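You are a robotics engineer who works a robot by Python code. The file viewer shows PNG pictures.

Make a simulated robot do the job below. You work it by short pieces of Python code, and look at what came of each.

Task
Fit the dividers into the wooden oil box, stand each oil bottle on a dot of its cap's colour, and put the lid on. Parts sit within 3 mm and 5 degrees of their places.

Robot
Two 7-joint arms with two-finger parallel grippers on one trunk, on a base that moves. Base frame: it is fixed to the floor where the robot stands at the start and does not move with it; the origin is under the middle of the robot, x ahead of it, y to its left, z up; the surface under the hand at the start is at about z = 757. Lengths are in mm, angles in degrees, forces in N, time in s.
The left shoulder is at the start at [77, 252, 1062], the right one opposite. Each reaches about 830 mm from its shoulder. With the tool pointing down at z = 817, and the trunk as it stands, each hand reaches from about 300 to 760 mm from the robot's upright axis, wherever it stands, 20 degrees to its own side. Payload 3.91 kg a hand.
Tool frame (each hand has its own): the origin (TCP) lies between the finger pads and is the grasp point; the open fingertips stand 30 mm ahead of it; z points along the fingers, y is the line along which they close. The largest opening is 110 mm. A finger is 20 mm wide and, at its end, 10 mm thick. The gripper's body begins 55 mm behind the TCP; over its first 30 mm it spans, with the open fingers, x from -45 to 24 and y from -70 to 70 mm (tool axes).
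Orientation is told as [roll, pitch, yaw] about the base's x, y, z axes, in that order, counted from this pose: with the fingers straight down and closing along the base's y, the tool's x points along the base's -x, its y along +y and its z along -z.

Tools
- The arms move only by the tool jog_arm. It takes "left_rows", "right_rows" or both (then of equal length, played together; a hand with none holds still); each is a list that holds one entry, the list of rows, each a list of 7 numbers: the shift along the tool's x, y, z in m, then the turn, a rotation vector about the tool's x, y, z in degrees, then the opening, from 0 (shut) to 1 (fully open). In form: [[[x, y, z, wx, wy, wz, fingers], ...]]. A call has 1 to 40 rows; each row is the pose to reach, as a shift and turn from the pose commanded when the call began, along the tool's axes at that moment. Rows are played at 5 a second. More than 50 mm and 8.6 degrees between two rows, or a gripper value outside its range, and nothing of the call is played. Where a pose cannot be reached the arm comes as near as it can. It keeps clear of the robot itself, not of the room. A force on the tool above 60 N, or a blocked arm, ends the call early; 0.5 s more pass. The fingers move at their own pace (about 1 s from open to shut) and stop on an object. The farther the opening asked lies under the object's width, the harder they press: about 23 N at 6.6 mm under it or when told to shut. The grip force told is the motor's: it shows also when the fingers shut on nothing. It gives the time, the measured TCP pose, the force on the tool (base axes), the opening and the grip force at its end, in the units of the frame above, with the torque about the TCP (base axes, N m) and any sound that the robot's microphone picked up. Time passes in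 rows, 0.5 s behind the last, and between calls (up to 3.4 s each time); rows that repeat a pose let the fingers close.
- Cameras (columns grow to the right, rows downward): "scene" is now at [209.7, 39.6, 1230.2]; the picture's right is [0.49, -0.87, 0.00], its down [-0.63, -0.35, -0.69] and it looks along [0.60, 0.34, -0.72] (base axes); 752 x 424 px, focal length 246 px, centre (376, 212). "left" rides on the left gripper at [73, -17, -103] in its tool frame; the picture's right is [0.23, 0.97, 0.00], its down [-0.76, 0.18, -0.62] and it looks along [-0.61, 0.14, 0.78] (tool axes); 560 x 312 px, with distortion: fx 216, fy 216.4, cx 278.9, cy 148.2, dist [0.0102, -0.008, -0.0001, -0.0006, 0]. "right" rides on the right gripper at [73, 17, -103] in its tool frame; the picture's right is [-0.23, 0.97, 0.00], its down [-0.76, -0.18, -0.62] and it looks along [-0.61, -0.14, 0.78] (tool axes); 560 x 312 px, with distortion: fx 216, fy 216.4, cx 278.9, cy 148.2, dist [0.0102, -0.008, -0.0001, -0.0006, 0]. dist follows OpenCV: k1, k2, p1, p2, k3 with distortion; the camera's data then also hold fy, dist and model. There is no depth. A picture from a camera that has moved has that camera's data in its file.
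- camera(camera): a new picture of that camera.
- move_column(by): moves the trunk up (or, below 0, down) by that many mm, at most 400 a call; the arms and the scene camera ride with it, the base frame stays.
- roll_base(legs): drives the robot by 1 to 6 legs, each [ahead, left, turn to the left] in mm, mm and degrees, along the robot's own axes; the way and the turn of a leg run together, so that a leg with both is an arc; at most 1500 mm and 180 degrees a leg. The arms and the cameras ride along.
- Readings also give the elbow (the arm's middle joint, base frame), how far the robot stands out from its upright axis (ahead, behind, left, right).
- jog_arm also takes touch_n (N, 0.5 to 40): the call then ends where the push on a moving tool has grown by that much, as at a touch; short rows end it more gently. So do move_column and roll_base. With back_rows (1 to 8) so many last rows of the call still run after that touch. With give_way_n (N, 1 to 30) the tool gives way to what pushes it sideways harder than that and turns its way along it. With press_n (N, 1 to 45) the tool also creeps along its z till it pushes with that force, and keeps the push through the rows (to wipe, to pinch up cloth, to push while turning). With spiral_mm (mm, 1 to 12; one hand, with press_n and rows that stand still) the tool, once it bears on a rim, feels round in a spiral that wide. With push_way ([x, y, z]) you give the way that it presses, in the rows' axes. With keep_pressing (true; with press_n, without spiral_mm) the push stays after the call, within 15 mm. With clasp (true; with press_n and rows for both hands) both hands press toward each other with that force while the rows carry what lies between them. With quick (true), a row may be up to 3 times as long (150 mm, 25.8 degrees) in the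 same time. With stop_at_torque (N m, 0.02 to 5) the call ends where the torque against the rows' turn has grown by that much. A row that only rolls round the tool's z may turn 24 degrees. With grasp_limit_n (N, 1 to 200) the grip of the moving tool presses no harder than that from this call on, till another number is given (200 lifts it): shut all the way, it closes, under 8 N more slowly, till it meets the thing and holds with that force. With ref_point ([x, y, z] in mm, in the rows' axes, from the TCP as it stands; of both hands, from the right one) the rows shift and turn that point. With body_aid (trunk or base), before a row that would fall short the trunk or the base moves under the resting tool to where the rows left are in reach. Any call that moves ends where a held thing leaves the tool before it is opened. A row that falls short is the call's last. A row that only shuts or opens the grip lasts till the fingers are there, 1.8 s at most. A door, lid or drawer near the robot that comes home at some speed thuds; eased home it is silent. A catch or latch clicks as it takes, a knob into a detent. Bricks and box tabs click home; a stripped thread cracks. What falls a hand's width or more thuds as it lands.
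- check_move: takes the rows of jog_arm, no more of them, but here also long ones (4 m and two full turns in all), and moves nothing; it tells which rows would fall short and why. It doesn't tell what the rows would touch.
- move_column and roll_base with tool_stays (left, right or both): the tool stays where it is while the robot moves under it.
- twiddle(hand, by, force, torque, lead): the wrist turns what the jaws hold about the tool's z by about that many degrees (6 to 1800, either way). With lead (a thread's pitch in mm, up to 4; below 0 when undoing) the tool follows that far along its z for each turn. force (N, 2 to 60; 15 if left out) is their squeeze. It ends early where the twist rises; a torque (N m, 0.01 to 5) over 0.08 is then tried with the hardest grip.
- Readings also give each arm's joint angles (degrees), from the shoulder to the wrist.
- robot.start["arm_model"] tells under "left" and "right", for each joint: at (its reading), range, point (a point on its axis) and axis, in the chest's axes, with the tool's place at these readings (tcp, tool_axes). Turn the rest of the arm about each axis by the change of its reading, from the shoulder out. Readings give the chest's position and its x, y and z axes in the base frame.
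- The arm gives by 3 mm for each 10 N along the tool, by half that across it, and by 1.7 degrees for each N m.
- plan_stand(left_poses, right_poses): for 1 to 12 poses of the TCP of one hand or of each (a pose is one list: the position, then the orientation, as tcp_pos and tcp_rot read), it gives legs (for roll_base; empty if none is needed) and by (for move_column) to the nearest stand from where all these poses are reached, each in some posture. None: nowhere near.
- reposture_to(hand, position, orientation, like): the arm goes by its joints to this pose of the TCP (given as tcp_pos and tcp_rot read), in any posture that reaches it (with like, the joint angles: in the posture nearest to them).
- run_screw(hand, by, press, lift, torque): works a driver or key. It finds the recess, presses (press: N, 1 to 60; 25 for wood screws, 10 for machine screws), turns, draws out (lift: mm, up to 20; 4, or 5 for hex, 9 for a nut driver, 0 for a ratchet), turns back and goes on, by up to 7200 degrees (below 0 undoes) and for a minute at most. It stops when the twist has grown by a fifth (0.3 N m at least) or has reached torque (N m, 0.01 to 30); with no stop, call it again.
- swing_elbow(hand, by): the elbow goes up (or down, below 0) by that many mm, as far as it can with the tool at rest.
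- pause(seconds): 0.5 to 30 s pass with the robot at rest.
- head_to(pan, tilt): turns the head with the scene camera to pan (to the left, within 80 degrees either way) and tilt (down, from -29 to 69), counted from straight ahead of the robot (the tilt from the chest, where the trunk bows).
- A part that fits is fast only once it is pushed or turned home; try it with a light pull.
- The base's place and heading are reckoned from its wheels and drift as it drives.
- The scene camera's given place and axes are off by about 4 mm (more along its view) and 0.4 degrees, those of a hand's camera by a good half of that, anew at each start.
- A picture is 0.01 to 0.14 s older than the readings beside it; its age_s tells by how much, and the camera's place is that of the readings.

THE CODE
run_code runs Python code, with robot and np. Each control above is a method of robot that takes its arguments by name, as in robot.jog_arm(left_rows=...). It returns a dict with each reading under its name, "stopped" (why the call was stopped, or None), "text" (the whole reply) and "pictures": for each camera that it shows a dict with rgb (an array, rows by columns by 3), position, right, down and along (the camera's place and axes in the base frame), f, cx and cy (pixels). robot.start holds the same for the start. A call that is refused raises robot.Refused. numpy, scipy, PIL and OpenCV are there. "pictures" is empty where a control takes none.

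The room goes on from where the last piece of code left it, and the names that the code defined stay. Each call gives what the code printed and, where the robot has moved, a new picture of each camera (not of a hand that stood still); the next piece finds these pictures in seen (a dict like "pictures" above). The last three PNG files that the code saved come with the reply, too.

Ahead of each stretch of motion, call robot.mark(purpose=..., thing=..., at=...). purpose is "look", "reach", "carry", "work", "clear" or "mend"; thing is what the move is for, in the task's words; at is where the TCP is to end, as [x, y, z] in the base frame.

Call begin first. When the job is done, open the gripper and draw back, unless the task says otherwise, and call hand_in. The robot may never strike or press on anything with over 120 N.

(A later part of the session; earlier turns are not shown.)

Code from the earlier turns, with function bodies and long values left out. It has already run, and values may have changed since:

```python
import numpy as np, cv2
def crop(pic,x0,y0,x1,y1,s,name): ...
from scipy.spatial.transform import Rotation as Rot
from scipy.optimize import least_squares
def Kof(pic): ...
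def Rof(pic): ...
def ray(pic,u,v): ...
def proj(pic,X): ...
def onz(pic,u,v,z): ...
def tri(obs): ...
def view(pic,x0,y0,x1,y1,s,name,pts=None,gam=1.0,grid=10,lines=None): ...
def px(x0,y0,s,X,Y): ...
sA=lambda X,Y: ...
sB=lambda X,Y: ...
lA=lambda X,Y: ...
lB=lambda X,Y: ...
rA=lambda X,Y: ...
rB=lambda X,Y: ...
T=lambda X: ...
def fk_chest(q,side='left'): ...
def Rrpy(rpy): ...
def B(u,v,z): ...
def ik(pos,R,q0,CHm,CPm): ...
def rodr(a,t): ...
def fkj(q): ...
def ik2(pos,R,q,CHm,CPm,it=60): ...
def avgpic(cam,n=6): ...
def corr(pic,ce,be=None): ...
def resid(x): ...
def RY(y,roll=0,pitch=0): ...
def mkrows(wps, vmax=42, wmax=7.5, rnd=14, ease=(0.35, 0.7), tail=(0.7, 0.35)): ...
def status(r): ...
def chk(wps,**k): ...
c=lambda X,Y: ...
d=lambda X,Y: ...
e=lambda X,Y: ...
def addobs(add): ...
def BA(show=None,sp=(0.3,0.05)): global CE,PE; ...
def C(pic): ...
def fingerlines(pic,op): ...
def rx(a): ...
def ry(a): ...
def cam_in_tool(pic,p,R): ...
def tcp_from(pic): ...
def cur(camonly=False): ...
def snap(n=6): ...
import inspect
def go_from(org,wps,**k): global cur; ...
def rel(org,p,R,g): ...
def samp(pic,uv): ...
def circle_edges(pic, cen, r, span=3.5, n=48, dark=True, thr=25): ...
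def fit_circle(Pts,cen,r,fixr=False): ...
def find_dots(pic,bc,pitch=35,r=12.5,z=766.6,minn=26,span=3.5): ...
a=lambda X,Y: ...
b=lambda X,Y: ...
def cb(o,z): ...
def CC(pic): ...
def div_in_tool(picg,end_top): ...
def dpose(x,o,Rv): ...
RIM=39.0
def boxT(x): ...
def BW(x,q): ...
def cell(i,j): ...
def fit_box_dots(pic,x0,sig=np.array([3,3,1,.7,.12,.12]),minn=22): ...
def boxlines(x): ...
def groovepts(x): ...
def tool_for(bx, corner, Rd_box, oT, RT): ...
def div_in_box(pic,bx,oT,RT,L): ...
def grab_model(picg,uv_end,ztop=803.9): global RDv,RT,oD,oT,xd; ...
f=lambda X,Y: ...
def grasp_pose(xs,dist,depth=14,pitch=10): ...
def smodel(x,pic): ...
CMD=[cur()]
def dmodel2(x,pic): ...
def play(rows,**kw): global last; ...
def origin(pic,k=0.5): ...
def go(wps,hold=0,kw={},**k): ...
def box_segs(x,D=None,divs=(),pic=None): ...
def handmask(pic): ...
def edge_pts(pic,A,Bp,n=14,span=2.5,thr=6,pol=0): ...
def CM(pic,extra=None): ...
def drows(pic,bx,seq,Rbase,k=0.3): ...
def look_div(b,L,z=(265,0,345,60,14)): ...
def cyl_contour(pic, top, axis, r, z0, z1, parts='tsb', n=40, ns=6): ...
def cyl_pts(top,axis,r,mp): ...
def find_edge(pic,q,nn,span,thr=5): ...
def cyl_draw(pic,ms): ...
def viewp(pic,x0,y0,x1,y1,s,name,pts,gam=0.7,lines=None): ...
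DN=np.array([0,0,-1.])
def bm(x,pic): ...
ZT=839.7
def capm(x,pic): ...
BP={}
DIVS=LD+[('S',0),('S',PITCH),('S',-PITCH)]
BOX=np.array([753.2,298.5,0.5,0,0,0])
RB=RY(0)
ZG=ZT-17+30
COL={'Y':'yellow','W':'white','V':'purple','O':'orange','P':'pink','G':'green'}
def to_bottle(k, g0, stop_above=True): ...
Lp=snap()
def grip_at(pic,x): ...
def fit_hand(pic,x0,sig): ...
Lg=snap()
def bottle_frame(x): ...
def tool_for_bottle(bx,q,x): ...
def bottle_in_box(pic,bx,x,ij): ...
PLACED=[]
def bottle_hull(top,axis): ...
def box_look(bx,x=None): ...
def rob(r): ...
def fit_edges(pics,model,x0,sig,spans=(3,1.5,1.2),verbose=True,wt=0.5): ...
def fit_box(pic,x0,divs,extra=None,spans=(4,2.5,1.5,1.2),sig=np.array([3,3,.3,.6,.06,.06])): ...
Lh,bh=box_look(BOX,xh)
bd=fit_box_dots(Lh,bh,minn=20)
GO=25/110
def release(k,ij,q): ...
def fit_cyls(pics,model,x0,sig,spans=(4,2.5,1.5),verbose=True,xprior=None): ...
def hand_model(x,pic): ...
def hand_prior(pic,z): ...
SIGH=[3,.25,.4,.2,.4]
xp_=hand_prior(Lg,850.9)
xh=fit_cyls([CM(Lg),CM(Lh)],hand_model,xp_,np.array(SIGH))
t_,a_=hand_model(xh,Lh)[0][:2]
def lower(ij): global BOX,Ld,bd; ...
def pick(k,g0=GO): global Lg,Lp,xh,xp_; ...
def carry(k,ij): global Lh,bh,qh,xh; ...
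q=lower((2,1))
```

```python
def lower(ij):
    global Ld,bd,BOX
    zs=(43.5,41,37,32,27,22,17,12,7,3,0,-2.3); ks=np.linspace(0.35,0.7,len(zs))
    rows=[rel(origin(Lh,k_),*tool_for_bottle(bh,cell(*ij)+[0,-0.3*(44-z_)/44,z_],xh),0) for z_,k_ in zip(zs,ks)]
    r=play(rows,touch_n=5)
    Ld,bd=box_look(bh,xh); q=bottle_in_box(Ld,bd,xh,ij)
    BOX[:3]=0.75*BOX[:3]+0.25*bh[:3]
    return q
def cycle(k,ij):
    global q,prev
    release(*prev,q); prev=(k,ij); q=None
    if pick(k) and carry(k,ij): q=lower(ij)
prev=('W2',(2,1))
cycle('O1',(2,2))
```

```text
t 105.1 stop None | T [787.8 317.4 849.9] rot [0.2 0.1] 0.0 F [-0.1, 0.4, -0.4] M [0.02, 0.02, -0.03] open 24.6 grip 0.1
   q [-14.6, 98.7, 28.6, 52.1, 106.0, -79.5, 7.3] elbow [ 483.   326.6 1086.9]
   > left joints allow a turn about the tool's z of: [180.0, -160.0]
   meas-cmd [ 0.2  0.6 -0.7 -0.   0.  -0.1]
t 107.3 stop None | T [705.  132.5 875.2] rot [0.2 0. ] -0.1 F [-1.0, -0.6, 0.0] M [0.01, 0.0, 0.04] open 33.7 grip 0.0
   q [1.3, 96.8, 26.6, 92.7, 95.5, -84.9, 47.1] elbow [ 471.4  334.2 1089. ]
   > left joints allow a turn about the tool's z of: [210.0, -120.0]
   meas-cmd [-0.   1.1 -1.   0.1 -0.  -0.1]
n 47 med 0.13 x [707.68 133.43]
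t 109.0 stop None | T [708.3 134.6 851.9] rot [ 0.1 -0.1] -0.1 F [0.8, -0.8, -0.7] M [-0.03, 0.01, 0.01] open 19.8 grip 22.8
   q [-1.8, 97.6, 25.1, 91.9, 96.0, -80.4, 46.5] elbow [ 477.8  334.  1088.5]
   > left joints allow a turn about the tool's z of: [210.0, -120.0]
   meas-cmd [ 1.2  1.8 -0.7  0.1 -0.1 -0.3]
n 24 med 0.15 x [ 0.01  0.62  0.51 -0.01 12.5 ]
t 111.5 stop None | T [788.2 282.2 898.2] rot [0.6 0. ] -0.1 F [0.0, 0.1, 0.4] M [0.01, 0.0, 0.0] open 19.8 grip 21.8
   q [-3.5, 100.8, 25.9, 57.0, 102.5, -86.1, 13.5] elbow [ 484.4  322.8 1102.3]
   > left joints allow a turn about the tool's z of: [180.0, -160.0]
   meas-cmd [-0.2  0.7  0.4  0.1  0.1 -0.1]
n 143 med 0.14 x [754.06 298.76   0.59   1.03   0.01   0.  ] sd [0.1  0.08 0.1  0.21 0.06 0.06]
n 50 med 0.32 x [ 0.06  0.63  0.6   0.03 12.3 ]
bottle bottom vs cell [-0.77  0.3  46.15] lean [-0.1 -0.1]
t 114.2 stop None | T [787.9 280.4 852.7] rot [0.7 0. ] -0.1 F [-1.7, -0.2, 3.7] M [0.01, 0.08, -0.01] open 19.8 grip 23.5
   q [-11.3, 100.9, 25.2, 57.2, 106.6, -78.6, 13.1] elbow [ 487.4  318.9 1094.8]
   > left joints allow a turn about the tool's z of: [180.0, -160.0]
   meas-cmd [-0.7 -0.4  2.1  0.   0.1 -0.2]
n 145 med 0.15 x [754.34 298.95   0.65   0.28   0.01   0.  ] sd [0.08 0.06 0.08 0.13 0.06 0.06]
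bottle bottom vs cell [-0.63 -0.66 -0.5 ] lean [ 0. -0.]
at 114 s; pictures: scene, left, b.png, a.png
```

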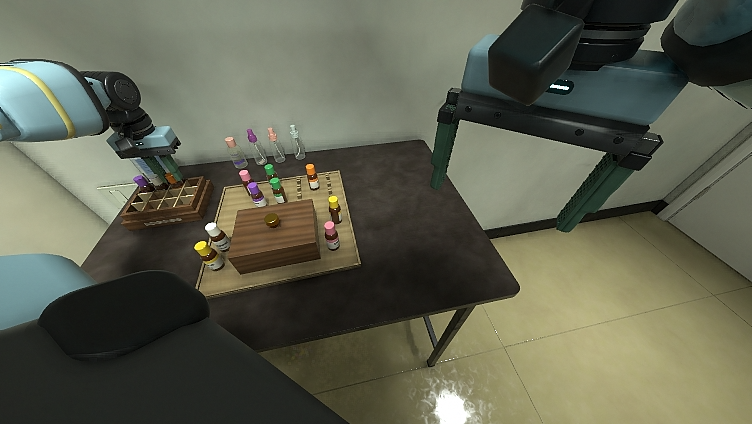

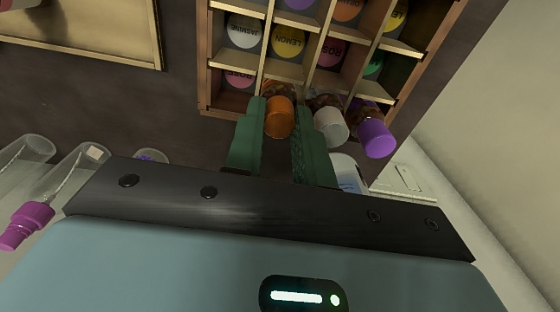

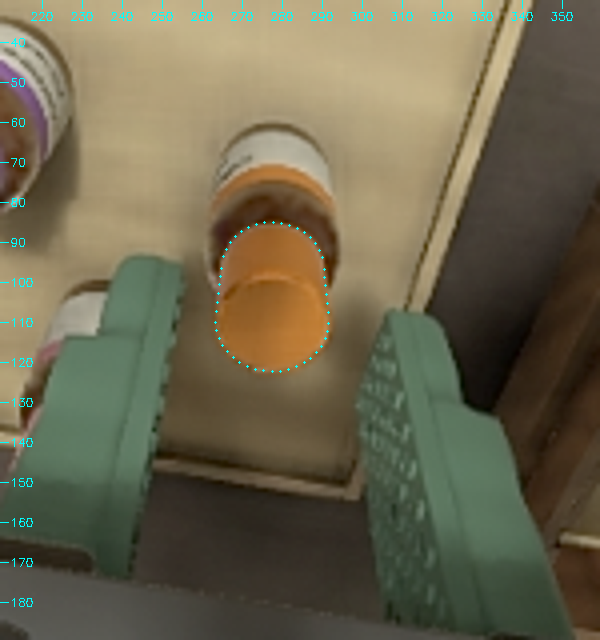

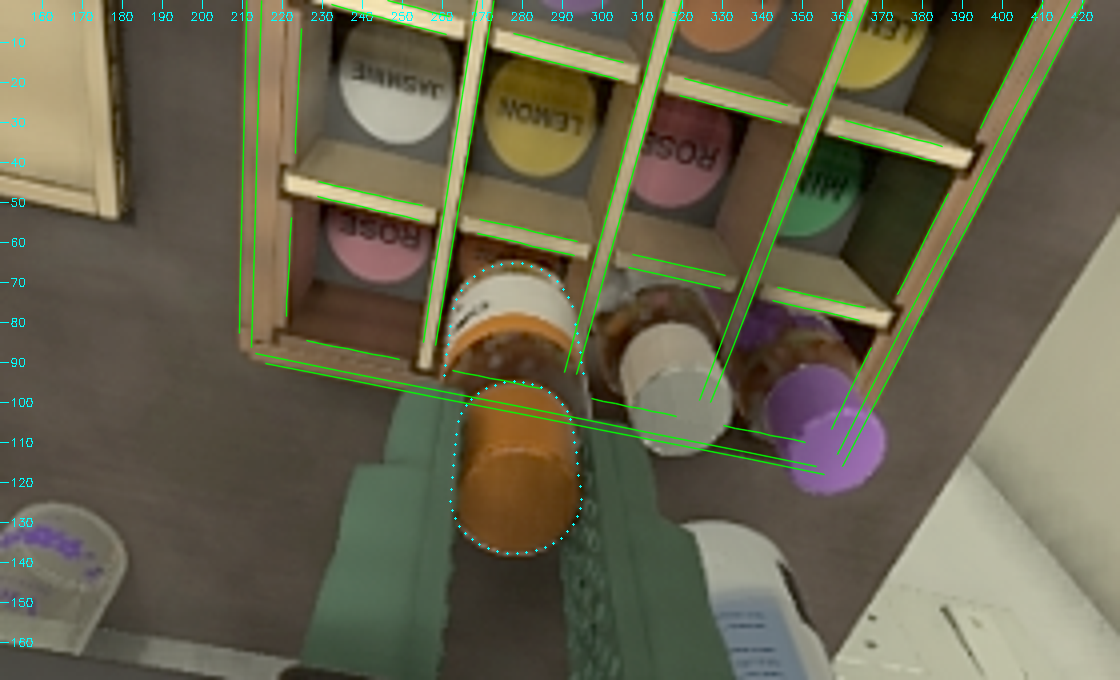

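```python
for k_ in BP: BP[k_]=BP[k_]+[1.0,1.0]
cycle('P1',(2,3))
```

```text
t 115.4 stop None | T [788.  280.4 852.7] rot [0.6 0. ] -0.1 F [0.1, -0.7, -0.1] M [0.03, 0.01, 0.01] open 24.9 grip 0.2
   q [-11.0, 100.7, 25.1, 57.4, 106.4, -78.7, 13.2] elbow [ 487.4  318.9 1094.8]
   > left joints allow a turn about the tool's z of: [180.0, -160.0]
   meas-cmd [-0.7 -0.5  2.1 -0.   0.1 -0.2]
t 117.5 stop None | T [756.   97.8 875.3] rot [-0.1  0. ] 0.0 F [0.1, -0.1, -0.6] M [-0.01, -0.02, 0.0] open 33.1 grip 0.1
   q [-13.7, 112.9, 28.3, 77.3, 110.4, -74.5, 39.9] elbow [ 507.6  270.1 1138.3]
   > left joints allow a turn about the tool's z of: [210.0, -160.0]
   meas-cmd [ 0.1  0.7 -1.4 -0.1 -0.  -0. ]
n 49 med 0.09 x [755.45  97.47]
t 119.1 stop None | T [754.  97. 853.] rot [-0.1  0. ] -0.1 F [0.4, 0.3, 0.0] M [0.01, -0.03, 0.01] open 19.8 grip 22.9
   q [-16.7, 112.9, 28.1, 77.6, 110.5, -71.2, 40.2] elbow [ 514.2  265.3 1132. ]
   > left joints allow a turn about the tool's z of: [210.0, -150.0]
   meas-cmd [-1.1  0.8 -0.6 -0.2  0.  -0.1]
n 23 med 0.11 x [-2.36  0.71  0.09 -0.13 13.21]
t 121.4 stop None | T [787.3 247.  899.4] rot [0.  0.1] -0.1 F [-0.8, 0.0, -0.6] M [0.04, -0.02, 0.0] open 19.7 grip 22.9
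   q [-4.0, 103.0, 24.6, 60.9, 105.3, -84.3, 18.1] elbow [ 483.6  314.8 1114. ]
   > left joints allow a turn about the tool's z of: [190.0, -150.0]
   meas-cmd [ 0.7  0.2 -0.1 -0.1 -0.1 -0.1]
n 151 med 0.17 x [754.56 297.14   0.76   0.01  -0.01  -0.  ] sd [0.09 0.11 0.09 0.22 0.06 0.06]
n 47 med 0.15 x [-2.33  0.69  0.1  -0.11 13.11]
bottle bottom vs cell [-0.33  0.92 45.61] lean [ 0.  -0.3]
t 124.3 stop None | T [787.  245.9 852.7] rot [0.1 0.1] -0.1 F [-1.9, 0.6, 2.2] M [-0.02, 0.08, -0.03] open 19.7 grip 22.4
   q [-11.4, 103.0, 24.2, 61.4, 108.3, -77.2, 18.0] elbow [ 491.9  311.3 1103.7]
   > left joints allow a turn about the tool's z of: [190.0, -160.0]
   meas-cmd [-0.7  0.8  1.5 -0.2 -0.1 -0.1]
n 146 med 0.23 x [754.03 299.18   0.83  -0.12  -0.03  -0.01] sd [0.08 0.1  0.07 0.17 0.06 0.06]
bottle bottom vs cell [-0.6  -1.47 -0.32] lean [ 0.  -0.1]
at 124 s; pictures: scene, left, b.png, a.png
```

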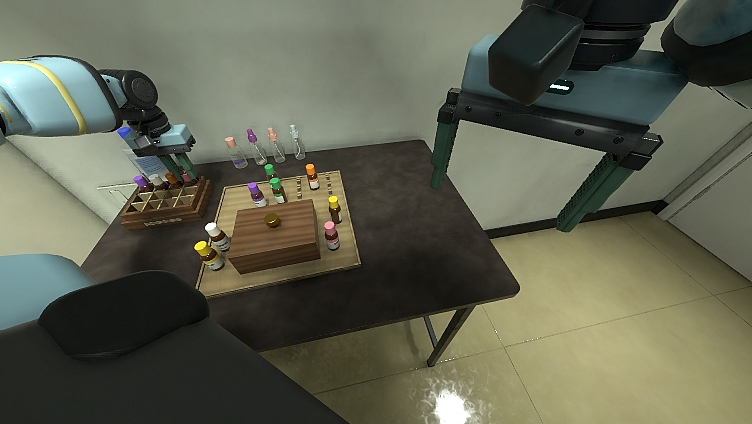

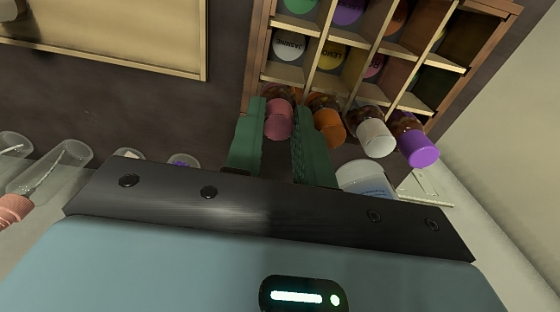

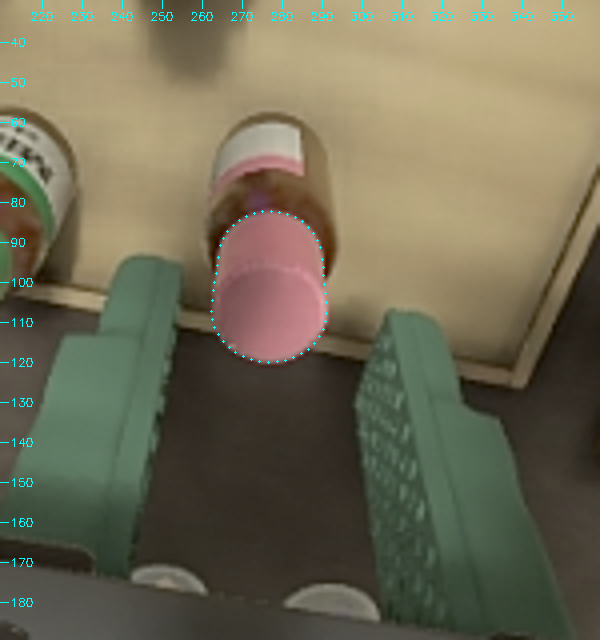

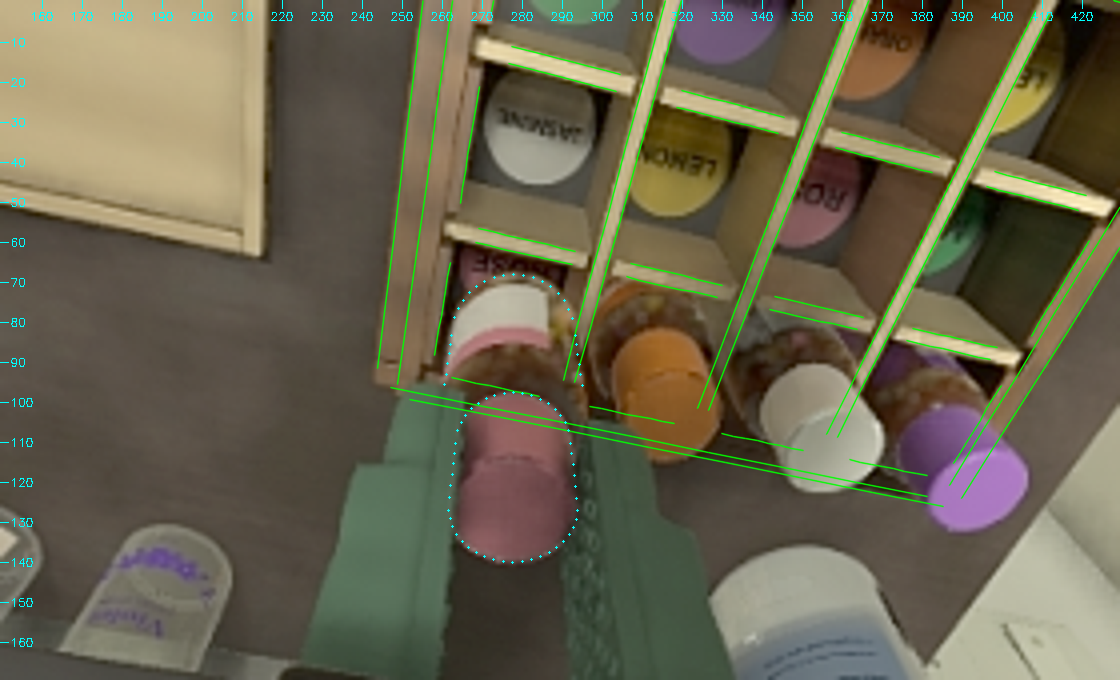

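```python
def lower(ij):
    global Ld,bd,BOX
    zs=(43.5,41,37,32,27,22,17,12,7,3,0,-2.3); ks=np.linspace(0.35,0.7,len(zs))
    rows=[rel(origin(Lh,k_),*tool_for_bottle(bh,cell(*ij)+[0.2,0,z_],xh),0) for z_,k_ in zip(zs,ks)]
    r=play(rows,touch_n=5)
    Ld,bd=box_look(bh,xh); q=bottle_in_box(Ld,bd,xh,ij)
    BOX[:3]=0.75*BOX[:3]+0.25*bh[:3]
    return q
cycle('G2',(1,0))
```

```text
t 125.1 stop None | T [786.2 244.6 851.7] rot [0.1 0.1] -0.1 F [-0.9, 0.8, 0.4] M [0.01, 0.03, -0.02] open 24.5 grip 0.1
   q [-11.4, 103.0, 24.2, 61.5, 108.3, -77.1, 18.1] elbow [ 491.9  311.3 1103.7]
   > left joints allow a turn about the tool's z of: [190.0, -160.0]
   meas-cmd [-1.6 -0.8  0.6 -0.2 -0.1 -0.1]
t 127.3 stop None | T [769.8  35.2 878.6] rot [0.1 0. ] -0.1 F [-0.3, 0.9, 0.9] M [-0.04, 0.01, 0.03] open 34.8 grip 0.2
   q [-22.2, 123.4, 31.4, 70.6, 118.1, -71.7, 40.9] elbow [ 532.1  210.1 1152.6]
   > left joints allow a turn about the tool's z of: [210.0, -150.0]
   meas-cmd [ 1.5 -0.6  0.9  0.1  0.  -0.1]
n 48 med 0.1 x [769.44  37.35]
t 129.0 stop None | T [768.2  36.2 854. ] rot [0. 0.] 0.5 F [-0.3, 0.0, 1.3] M [0.0, -0.03, -0.07] open 19.6 grip 23.0
   q [-24.9, 123.2, 31.3, 71.0, 117.9, -68.8, 41.6] elbow [ 533.7  206.5 1141.7]
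   > left joints allow a turn about the tool's z of: [210.0, -150.0]
   meas-cmd [ 0.7 -0.5  0.3  0.   0.1  0.4]
n 24 med 0.13 x [-1.37  0.61  0.4  -0.13 13.66]
t 132.2 stop None | T [750.6 350.9 899.8] rot [0.3 0. ] -0.1 F [-0.2, 0.1, -0.3] M [0.0, -0.01, -0.04] open 19.6 grip 22.8
   q [21.3, 81.0, 34.8, 62.3, 70.4, -106.0, 7.1] elbow [ 452.9  363.8 1018.4]
   > left joints allow a turn about the tool's z of: [180.0, -170.0]
   meas-cmd [-1.6  0.6  0.4 -0.  -0.1 -0.1]
n 141 med 0.23 x [753.53 298.34   0.78   0.63   0.02  -0.  ] sd [0.11 0.11 0.09 0.26 0.06 0.06]
n 49 med 0.25 x [-1.27  0.67  0.35 -0.11 13.6 ]
bottle bottom vs cell [-0.9   0.24 46.06] lean [0.1 0. ]
t 134.9 stop None | T [751.  348.6 853.5] rot [ 0.3 -0.1] -0.1 F [-0.1, 0.2, 3.1] M [0.0, 0.06, 0.01] open 19.6 grip 22.4
   q [20.8, 77.6, 31.5, 62.8, 69.8, -101.0, 7.4] elbow [449.5 362.9 995.6]
   > left joints allow a turn about the tool's z of: [180.0, -170.0]
   meas-cmd [-1.6 -1.2  2.  -0.1 -0.2 -0.2]
n 146 med 0.24 x [752.78 299.27   0.96   0.51   0.03   0.  ] sd [0.09 0.09 0.08 0.17 0.06 0.06]
bottle bottom vs cell [-0.42 -1.94 -0.46] lean [ 0.1 -0.3]
at 135 s; pictures: scene, left, b.png, a.png
```

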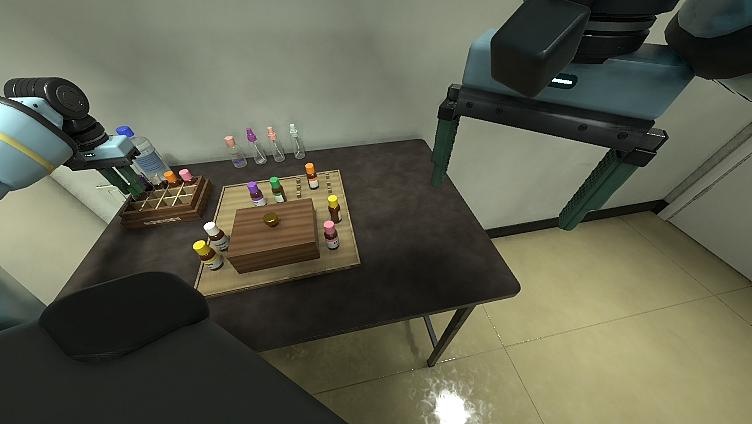

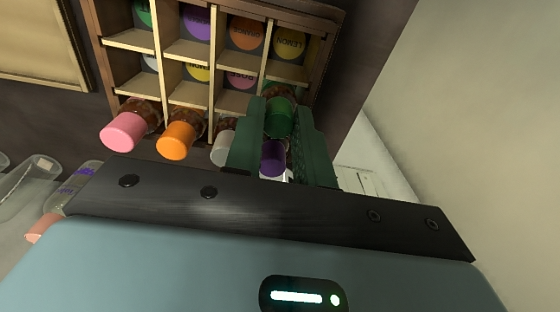

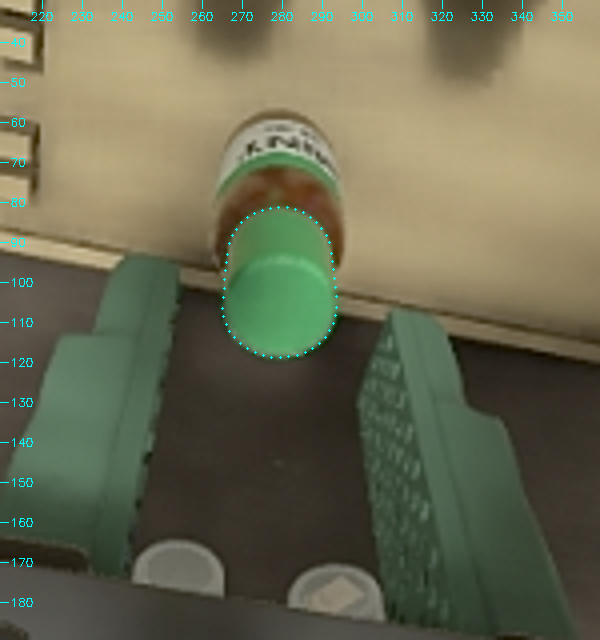

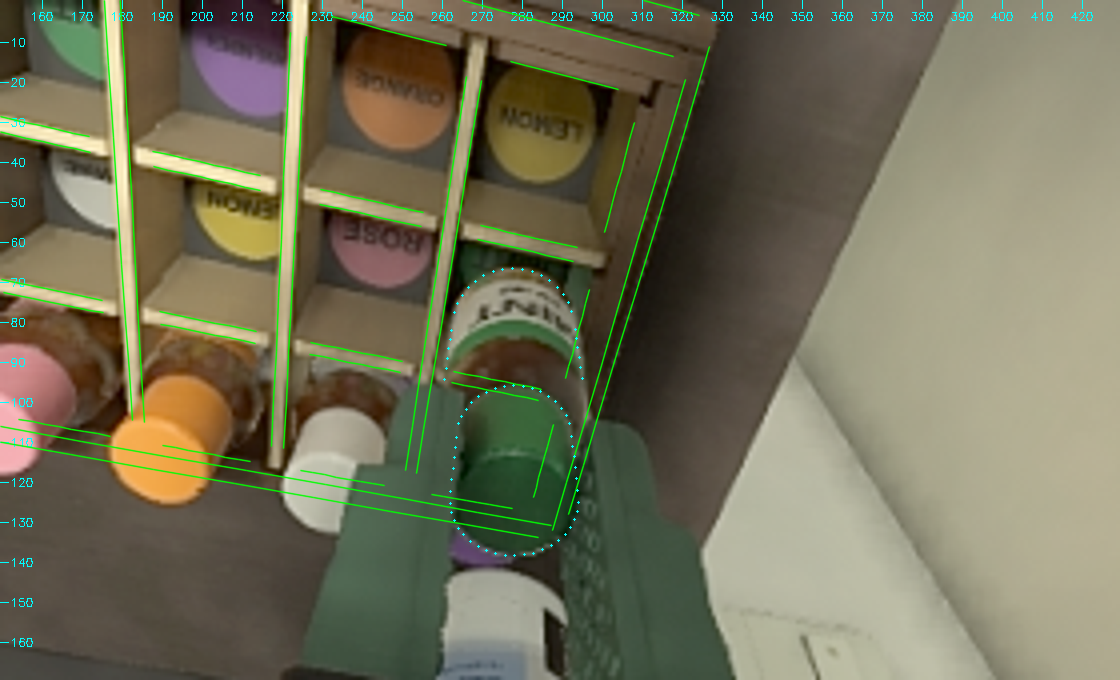

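```python
GP=[34/110]
def to_bottle(k,g0,stop_above=True):
    p0,R0c=CMD[0]; Pg=B(*BP[k],ZG)+B(-0.5,-0.5,0); zc=893; g=GP[0]
    wps=[(np.r_[p0[:2],max(p0[2]+32,878)],R0c,g0),(np.r_[p0[:2]+0.08*(Pg-p0)[:2],zc],RB,g0+(g-g0)*.2),(np.r_[Pg[:2],zc+4],RB,g),(Pg+[0,0,24 if stop_above else 0],RB,g)]
    robot.mark(purpose="reach",thing=COL[k[0]]+" oil bottle",at=Pg.tolist())
    return go_from(CMD[0],wps,rnd=8,tail=(0.7,0.4,0.2)),Pg
def grip_at(pic,x):
    Pg=B(x[0]-1.2,x[1]-0.55,ZG); rows=go_from(origin(pic,0.4),[(Pg,RB,GP[0])],vmax=12); rows+=[rows[-1][:6]+[0]]*1
    return play(rows)
GP[0]=30/110
cycle('P2',(1,1))
```

```text
t 136.0 stop None | T [752.2 351.1 852.4] rot [0.2 0. ] 0.4 F [-0.8, -0.1, 0.2] M [0.03, -0.01, 0.0] open 24.7 grip 0.1
   q [20.9, 77.6, 31.4, 62.1, 69.8, -100.9, 7.3] elbow [449.5 362.9 995.6]
   > left joints allow a turn about the tool's z of: [180.0, -170.0]
   meas-cmd [-0.5 -0.5  0.3 -0.2 -0.2  0.4]
t 139.6 stop None | T [ 530.4 -102.2  876.4] rot [-0.1  0.2] -0.1 F [0.2, -0.1, -0.6] M [0.0, 0.0, 0.01] open 29.7 grip 0.0
   q [-16.3, 130.6, 38.8, 117.2, 106.7, -63.9, 93.4] elbow [ 522.2  179.4 1192.6]
   > left joints allow a turn about the tool's z of: [270.0, -80.0]
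   meas-cmd [-0.1  0.7  0.3 -0.1  0.1 -0.2]
n 49 med 0.09 x [ 529.81 -102.43]
t 141.1 stop None | T [ 528.7 -105.3  852.7] rot [0.  0.2] 0.5 F [-0.7, 0.7, -0.2] M [-0.03, 0.02, -0.01] open 19.8 grip 23.1
   q [-19.1, 131.4, 38.5, 117.2, 104.3, -61.5, 95.5] elbow [ 522.8  166.4 1184.8]
   > left joints allow a turn about the tool's z of: [270.0, -80.0]
   meas-cmd [ 0.1 -2.   1.6 -0.1  0.1  0.3]
n 20 med 0.13 x [-1.18  0.72  0.25 -0.09 13.41]
t 145.1 stop None | T [750.6 316.  898.7] rot [ 0.5 -0.2] -0.1 F [0.0, 0.4, -1.0] M [0.03, 0.01, 0.0] open 19.7 grip 23.5
   q [12.5, 83.4, 35.7, 67.5, 77.6, -101.9, 14.3] elbow [ 449.1  362.9 1029.6]
   > left joints allow a turn about the tool's z of: [180.0, -160.0]
   meas-cmd [-2.1  1.  -0.4  0.3 -0.2 -0.2]
n 149 med 0.23 x [753.16 298.97   0.73   0.87  -0.    -0.01] sd [0.11 0.08 0.1  0.23 0.06 0.06]
n 48 med 0.13 x [-1.17  0.79 -0.11 -0.07 13.4 ]
bottle bottom vs cell [-1.12  1.2  45.04] lean [0.3 0.5]
t 147.9 stop None | T [752.  315.3 852.9] rot [-0.2 -0.1] 0.3 F [-0.7, -0.7, 3.8] M [-0.08, 0.02, 0.0] open 19.7 grip 22.9
   q [11.7, 82.2, 29.6, 66.7, 80.0, -94.9, 14.6] elbow [ 447.7  363.6 1022.5]
   > left joints allow a turn about the tool's z of: [180.0, -160.0]
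   meas-cmd [-0.3 -0.1  1.7  0.  -0.2  0.1]
n 133 med 0.29 x [753.87 299.41   0.74   0.5   -0.    -0.  ] sd [0.09 0.08 0.09 0.18 0.06 0.06]
bottle bottom vs cell [ 0.36 -0.93  0.19] lean [ 0.1 -0.1]
at 148 s; pictures: scene, left, b.png, a.png
```

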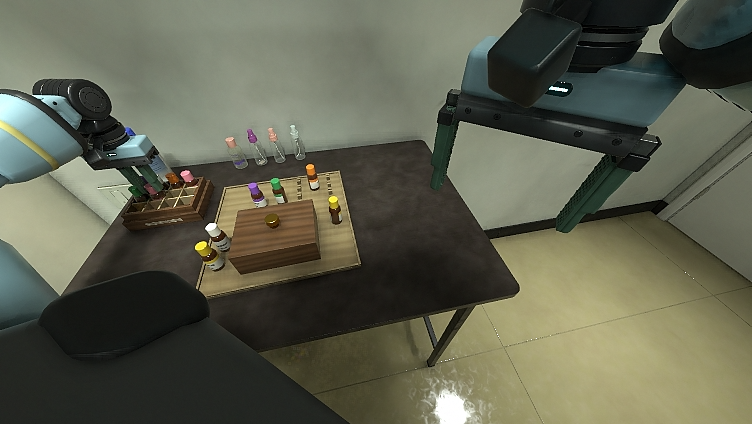

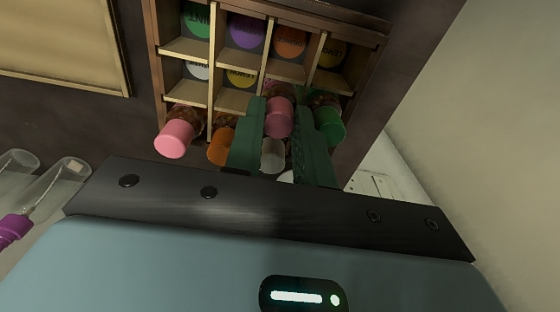

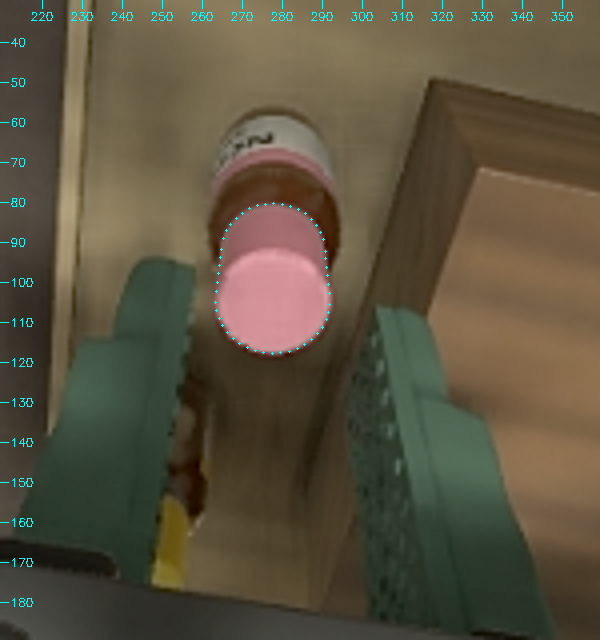

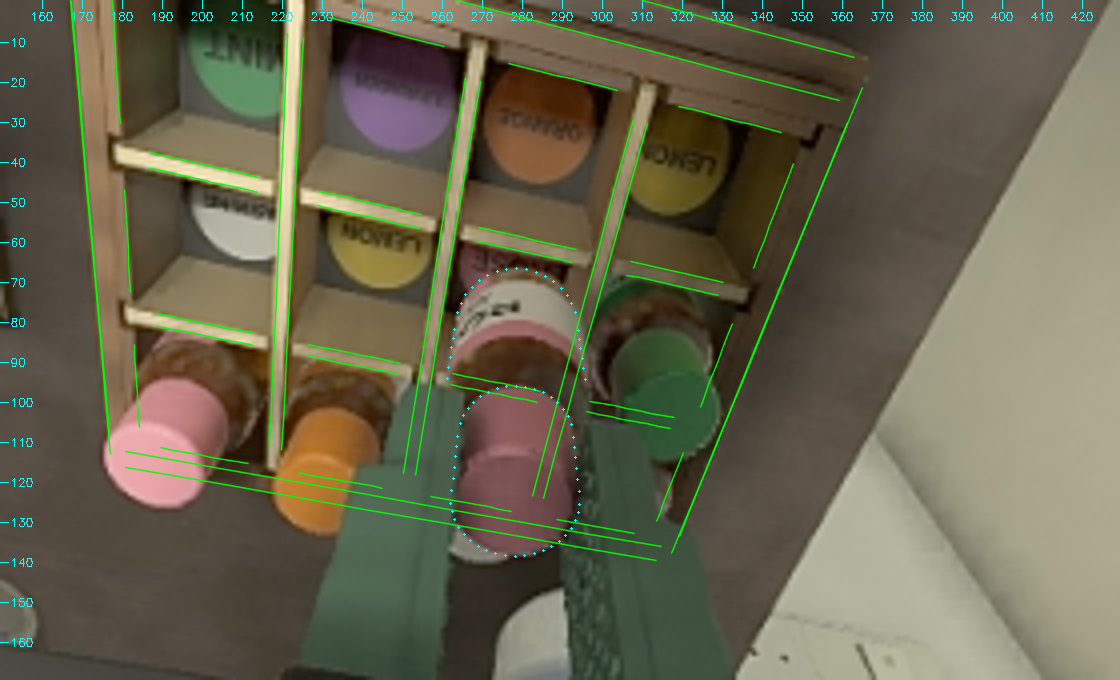

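```python
GP[0]=33/110
cycle('Y2',(1,2))
```

```text
t 149.0 stop None | T [751.9 315.3 852.9] rot [-0.1 -0.1] 0.4 F [-0.9, -0.6, 0.4] M [0.0, -0.02, 0.04] open 24.8 grip 0.0
   q [11.7, 82.0, 29.9, 67.0, 79.7, -95.2, 14.8] elbow [ 447.5  361.3 1022.7]
   > left joints allow a turn about the tool's z of: [180.0, -160.0]
   meas-cmd [-0.4 -0.1  1.7  0.1 -0.2  0.2]
t 152.4 stop None | T [ 611.5 -116.9  875.9] rot [ 0.  -0.1] -0.1 F [0.1, 0.0, -1.3] M [-0.01, -0.02, -0.01] open 32.8 grip 0.1
   q [-19.8, 134.8, 36.8, 99.8, 113.7, -63.8, 78.1] elbow [ 526.   151.4 1189.2]
   > left joints allow a turn about the tool's z of: [250.0, -100.0]
   meas-cmd [ 2.5  0.  -0.4 -0.  -0.1 -0.1]
n 50 med 0.12 x [ 607.11 -118.47]
t 154.1 stop None | T [ 606.8 -120.   853.4] rot [ 0.  -0.1] -0.1 F [-0.4, 0.2, 0.5] M [-0.02, 0.0, -0.02] open 19.7 grip 23.2
   q [-22.3, 135.5, 36.1, 100.3, 112.1, -60.8, 79.5] elbow [ 529.1  144.4 1180.4]
   > left joints allow a turn about the tool's z of: [250.0, -100.0]
   meas-cmd [ 0.7 -1.5  1.1 -0.  -0.  -0.1]
n 24 med 0.17 x [-1.55  0.71  0.29 -0.04 13.68]
t 157.8 stop None | T [752.6 280.9 897.4] rot [0.4 0. ] 0.0 F [-0.3, -0.1, -0.2] M [0.01, -0.03, 0.03] open 19.6 grip 23.3
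   q [21.2, 85.3, 22.5, 71.0, 81.5, -99.4, 20.3] elbow [ 455.   355.7 1044. ]
   > left joints allow a turn about the tool's z of: [190.0, -150.0]
   meas-cmd [-0.7  0.2 -1.5  0.1  0.  -0. ]
n 152 med 0.15 x [752.64 298.49   0.66   1.13   0.    -0.  ] sd [0.09 0.08 0.08 0.22 0.06 0.06]
n 50 med 0.14 x [-1.6   0.77  0.04 -0.03 13.59]
bottle bottom vs cell [-0.51  0.48 44.11] lean [-0.   0.3]
t 160.4 stop None | T [753.4 281.  854. ] rot [-0.2  0.1] 0.1 F [-0.4, 0.5, 0.4] M [0.0, -0.04, -0.01] open 19.6 grip 23.2
   q [20.7, 83.4, 17.4, 70.3, 82.1, -93.4, 19.8] elbow [ 453.1  355.4 1029.4]
   > left joints allow a turn about the tool's z of: [190.0, -150.0]
   meas-cmd [ 0.5  0.3  1.6 -0.3  0.   0. ]
n 143 med 0.16 x [753.32 298.75   0.69   0.3   -0.    -0.  ] sd [0.07 0.07 0.07 0.16 0.06 0.06]
bottle bottom vs cell [ 0.55 -0.15 -0.58] lean [-0.2 -0.2]
at 160 s; pictures: scene, left, b.png, a.png
```

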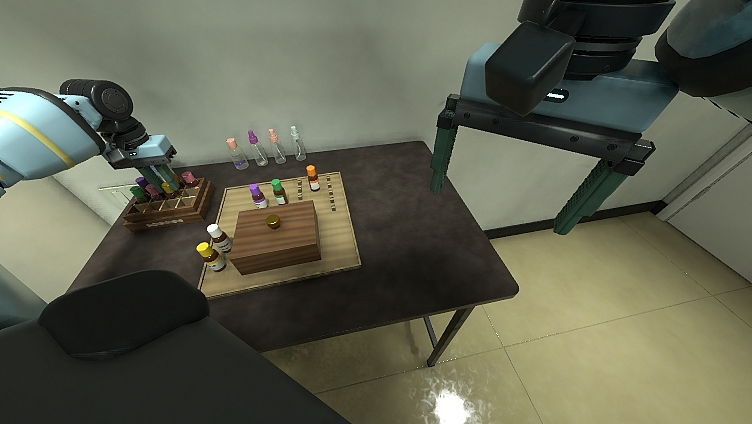

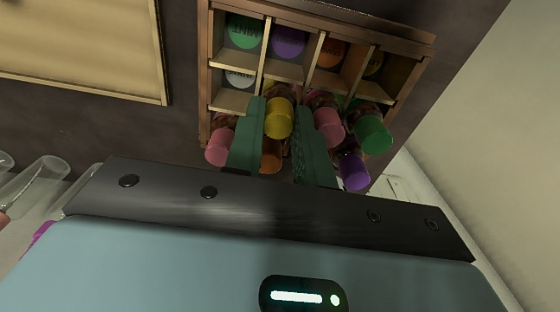

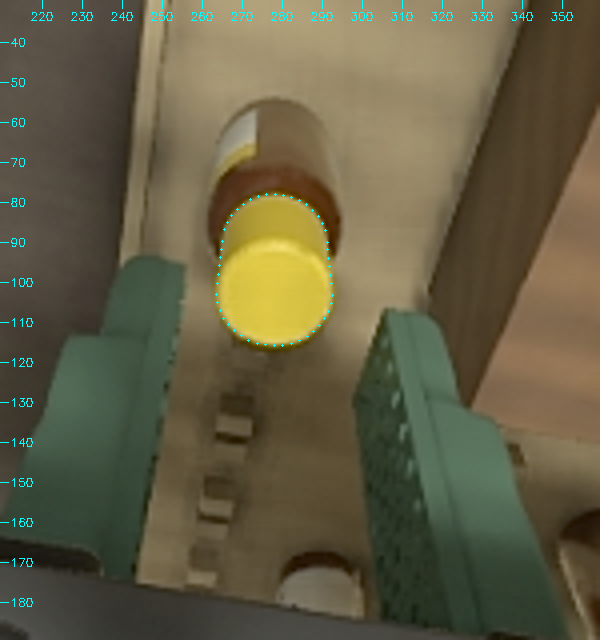

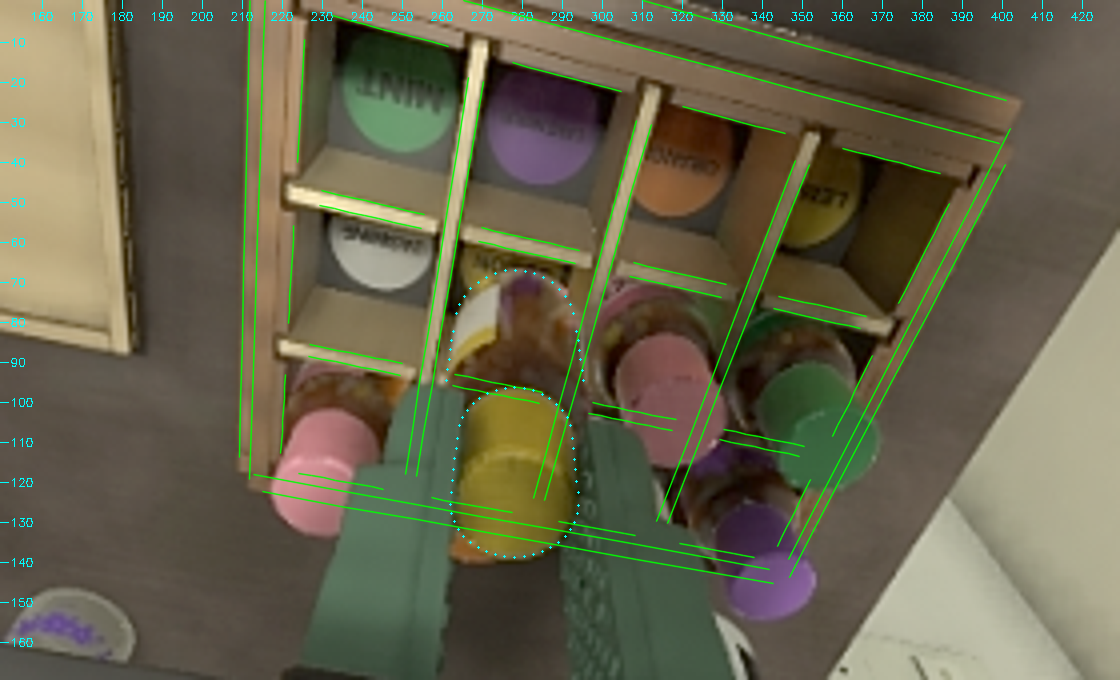

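```python
cycle('W1',(1,3))
```

```text
t 161.2 stop None | T [753.3 279.8 851. ] rot [-0.2  0.1] 0.1 F [-1.1, 0.4, -0.3] M [-0.02, 0.0, 0.03] open 24.5 grip 0.0
   q [20.7, 83.4, 17.3, 70.3, 82.1, -93.3, 19.8] elbow [ 453.1  355.4 1029.4]
   > left joints allow a turn about the tool's z of: [190.0, -150.0]
   meas-cmd [ 0.3 -0.7 -1.  -0.2  0.  -0. ]
t 163.7 stop None | T [578.1 135.2 875.6] rot [-0.1  0. ] 0.0 F [0.8, 0.2, -0.4] M [-0.02, -0.01, 0.03] open 32.8 grip 0.2
   q [-3.7, 73.2, 45.9, 122.8, 83.1, -104.5, 62.3] elbow [412.  385.3 991.4]
   > left joints allow a turn about the tool's z of: [230.0, -110.0]
   meas-cmd [-0.9 -0.5 -1.5 -0.1 -0.1  0. ]
n 50 med 0.07 x [578.26 137.05]
t 165.2 stop None | T [577.8 137.9 853.2] rot [ 0.1 -0.2] 0.1 F [-0.4, 0.2, 0.6] M [0.06, -0.01, 0.0] open 19.8 grip 23.2
   q [-4.9, 72.0, 43.7, 123.0, 80.4, -102.1, 61.5] elbow [409.3 388.7 983.2]
   > left joints allow a turn about the tool's z of: [230.0, -110.0]
   meas-cmd [-0.5  0.5 -0.7  0.1 -0.2  0.1]
n 23 med 0.1 x [-1.67  0.54  0.67  0.19 13.75]
t 167.8 stop None | T [752.5 244.2 898.3] rot [ 0.7 -0.2] 0.1 F [-0.2, 0.5, -1.4] M [0.02, -0.02, 0.0] open 19.6 grip 22.9
   q [-4.0, 91.3, 39.0, 73.8, 89.6, -93.2, 26.1] elbow [ 463.6  349.  1072.9]
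   > left joints allow a turn about the tool's z of: [190.0, -140.0]
   meas-cmd [ 0.7 -1.3 -1.2 -0.   0.   0.1]
n 126 med 0.18 x [753.28 298.68   0.67   0.59  -0.01   0.  ] sd [0.09 0.13 0.09 0.26 0.06 0.06]
n 49 med 0.11 x [-1.65  0.54  0.73  0.19 13.73]
bottle bottom vs cell [ 0.96 -1.38 44.34] lean [-0.1 -0.1]
t 170.6 stop None | T [752.9 247.4 853.4] rot [ 0.8 -0.2] 0.1 F [-0.4, 0.2, 2.9] M [0.02, 0.03, -0.01] open 19.6 grip 23.3
   q [-7.3, 90.8, 34.8, 74.2, 91.2, -85.8, 26.1] elbow [ 460.6  348.9 1066.5]
   > left joints allow a turn about the tool's z of: [190.0, -140.0]
   meas-cmd [ 0.4  0.6  1.2 -0.   0.1  0.1]
n 131 med 0.24 x [752.96 298.21   0.69   0.03  -0.02  -0.  ] sd [0.08 0.12 0.07 0.22 0.06 0.06]
bottle bottom vs cell [-0.34  0.43 -0.45] lean [-0.  0.]
at 171 s; pictures: scene, left, b.png, a.png
```

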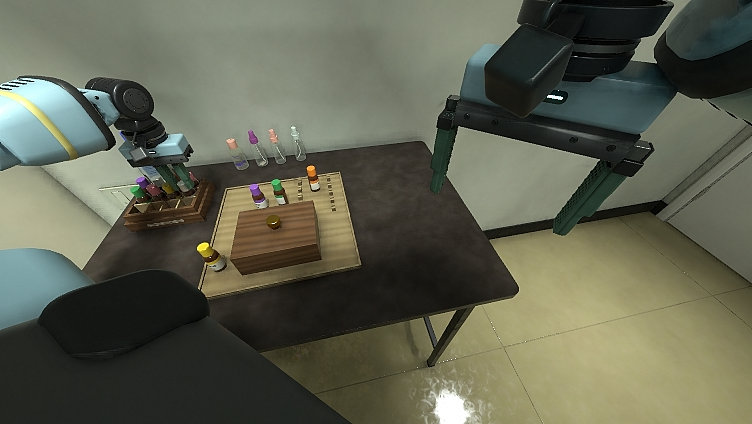

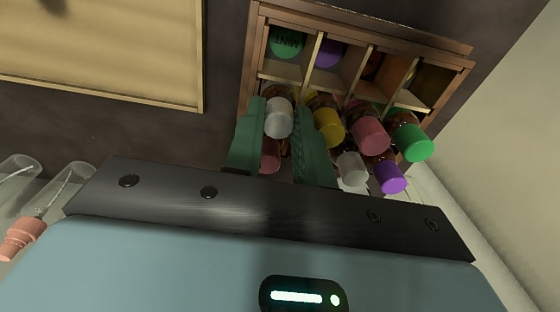

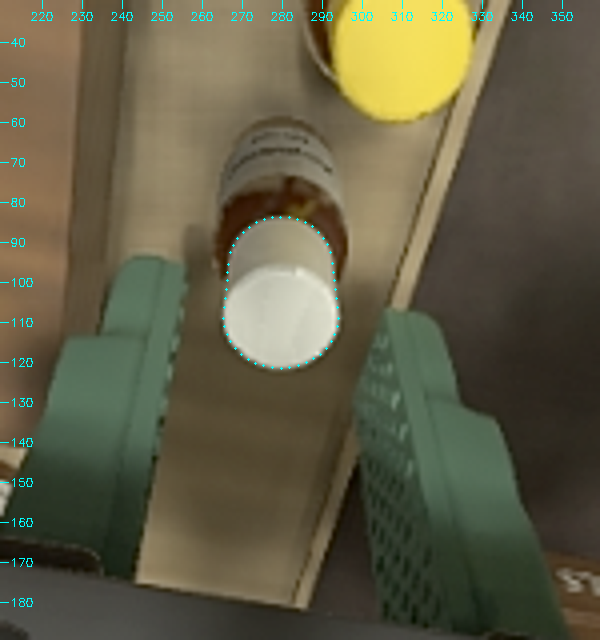

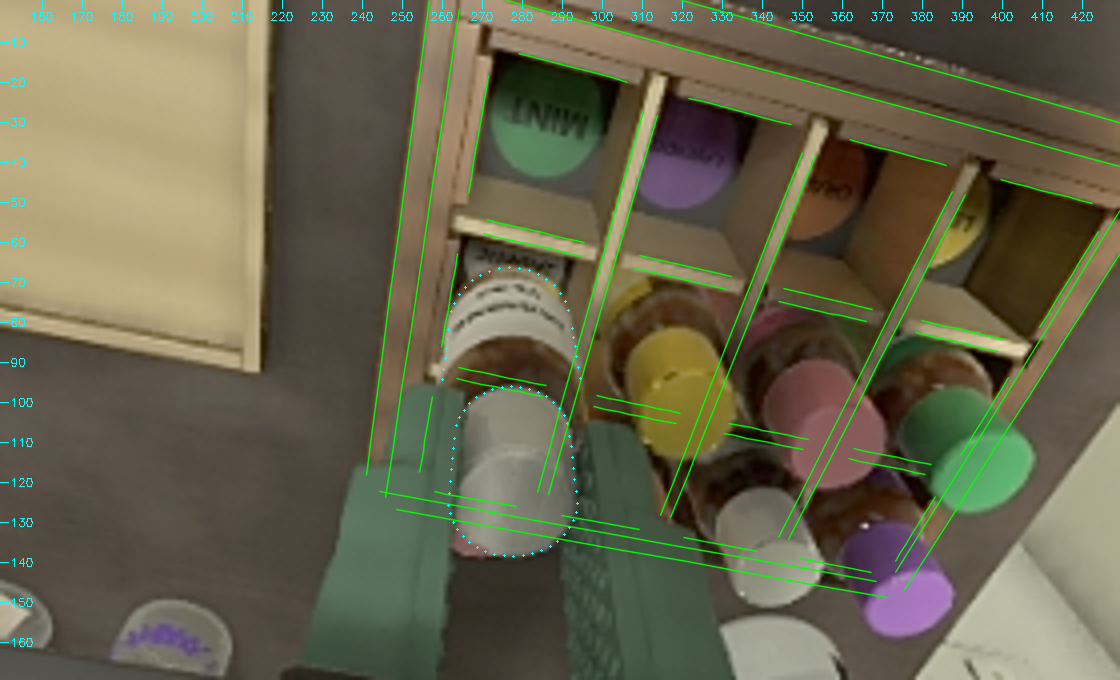

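```python
cycle('Y1',(0,0))
```

```text
t 171.6 stop None | T [752.6 246.6 852.4] rot [ 0.8 -0.2] 0.1 F [-0.3, 0.0, -0.4] M [-0.03, 0.02, 0.0] open 24.7 grip 0.1
   q [-7.4, 90.8, 34.8, 74.2, 91.2, -85.7, 26.1] elbow [ 461.8  349.4 1066.9]
   > left joints allow a turn about the tool's z of: [190.0, -140.0]
   meas-cmd [ 0.2 -0.2  0.4 -0.1  0.1  0. ]
t 174.0 stop None | T [529.5 142.1 878.6] rot [0.1 0.1] 0.0 F [0.0, -0.3, 0.1] M [0.01, -0.01, -0.01] open 32.5 grip 0.1
   q [-18.2, 69.8, 59.7, 132.8, 85.6, -104.4, 66.9] elbow [381.9 404.4 993. ]
   > left joints allow a turn about the tool's z of: [230.0, -100.0]
   meas-cmd [-1.8 -1.1  0.5  0.1  0.1 -0. ]
n 50 med 0.17 x [530.35 143.22]
t 175.6 stop None | T [530.9 142.7 853.7] rot [-0.2 -0.2] -0.1 F [0.1, 0.4, -0.5] M [0.02, 0.03, -0.02] open 19.6 grip 23.0
   q [-19.4, 68.5, 56.5, 132.6, 82.2, -100.8, 65.7] elbow [379.1 408.3 987.2]
   > left joints allow a turn about the tool's z of: [230.0, -110.0]
   meas-cmd [-0.1 -0.5  0.1 -0.1 -0.1 -0.1]
n 25 med 0.18 x [-0.94  0.66  0.37  0.03 14.14]
t 178.6 stop None | T [715.  349.7 898. ] rot [0.3 0.1] 0.0 F [0.5, 0.0, -0.2] M [0.01, -0.02, -0.02] open 19.6 grip 22.3
   q [-33.2, 78.3, 77.6, 74.5, 81.7, -100.1, 14.0] elbow [ 412.4  394.1 1039.2]
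   > left joints allow a turn about the tool's z of: [180.0, -150.0]
   meas-cmd [-1.9  0.1 -1.3 -0.   0.1 -0. ]
n 134 med 0.24 x [753.7  298.62   0.73   0.9    0.     0.01] sd [0.13 0.16 0.1  0.33 0.06 0.06]
n 50 med 0.12 x [-0.9   0.7   0.28  0.05 14.08]
bottle bottom vs cell [-1.98  0.09 44.55] lean [-0.1  0.1]
t 181.8 stop stopped in row 12 (left hand): the force on the tool changed by as much as was asked; the commanded pose now lies on the row's line, as far along as the tool got | T [718.5 349.7 854.4] rot [0.4 0. ] 0.0 F [-0.3, 0.0, 1.0] M [0.06, 0.0, 0.02] open 19.6 grip 22.9
   q [-37.8, 78.4, 72.9, 73.8, 85.1, -91.4, 14.1] elbow [ 412.3  392.7 1040.1]
   > left joints allow a turn about the tool's z of: [180.0, -150.0]
   > stopped in row 12 (left hand): the force on the tool changed by as much as was asked; the commanded pose now lies on the row's line, as far along as the tool got
n 126 med 0.39 x [753.06 300.61   0.69  -0.02   0.02   0.  ] sd [0.12 0.16 0.1  0.24 0.06 0.06]
bottle bottom vs cell [ 1.24 -0.46 -0.11] lean [-0.1  0.2]
at 182 s; pictures: scene, left, b.png, a.png
```

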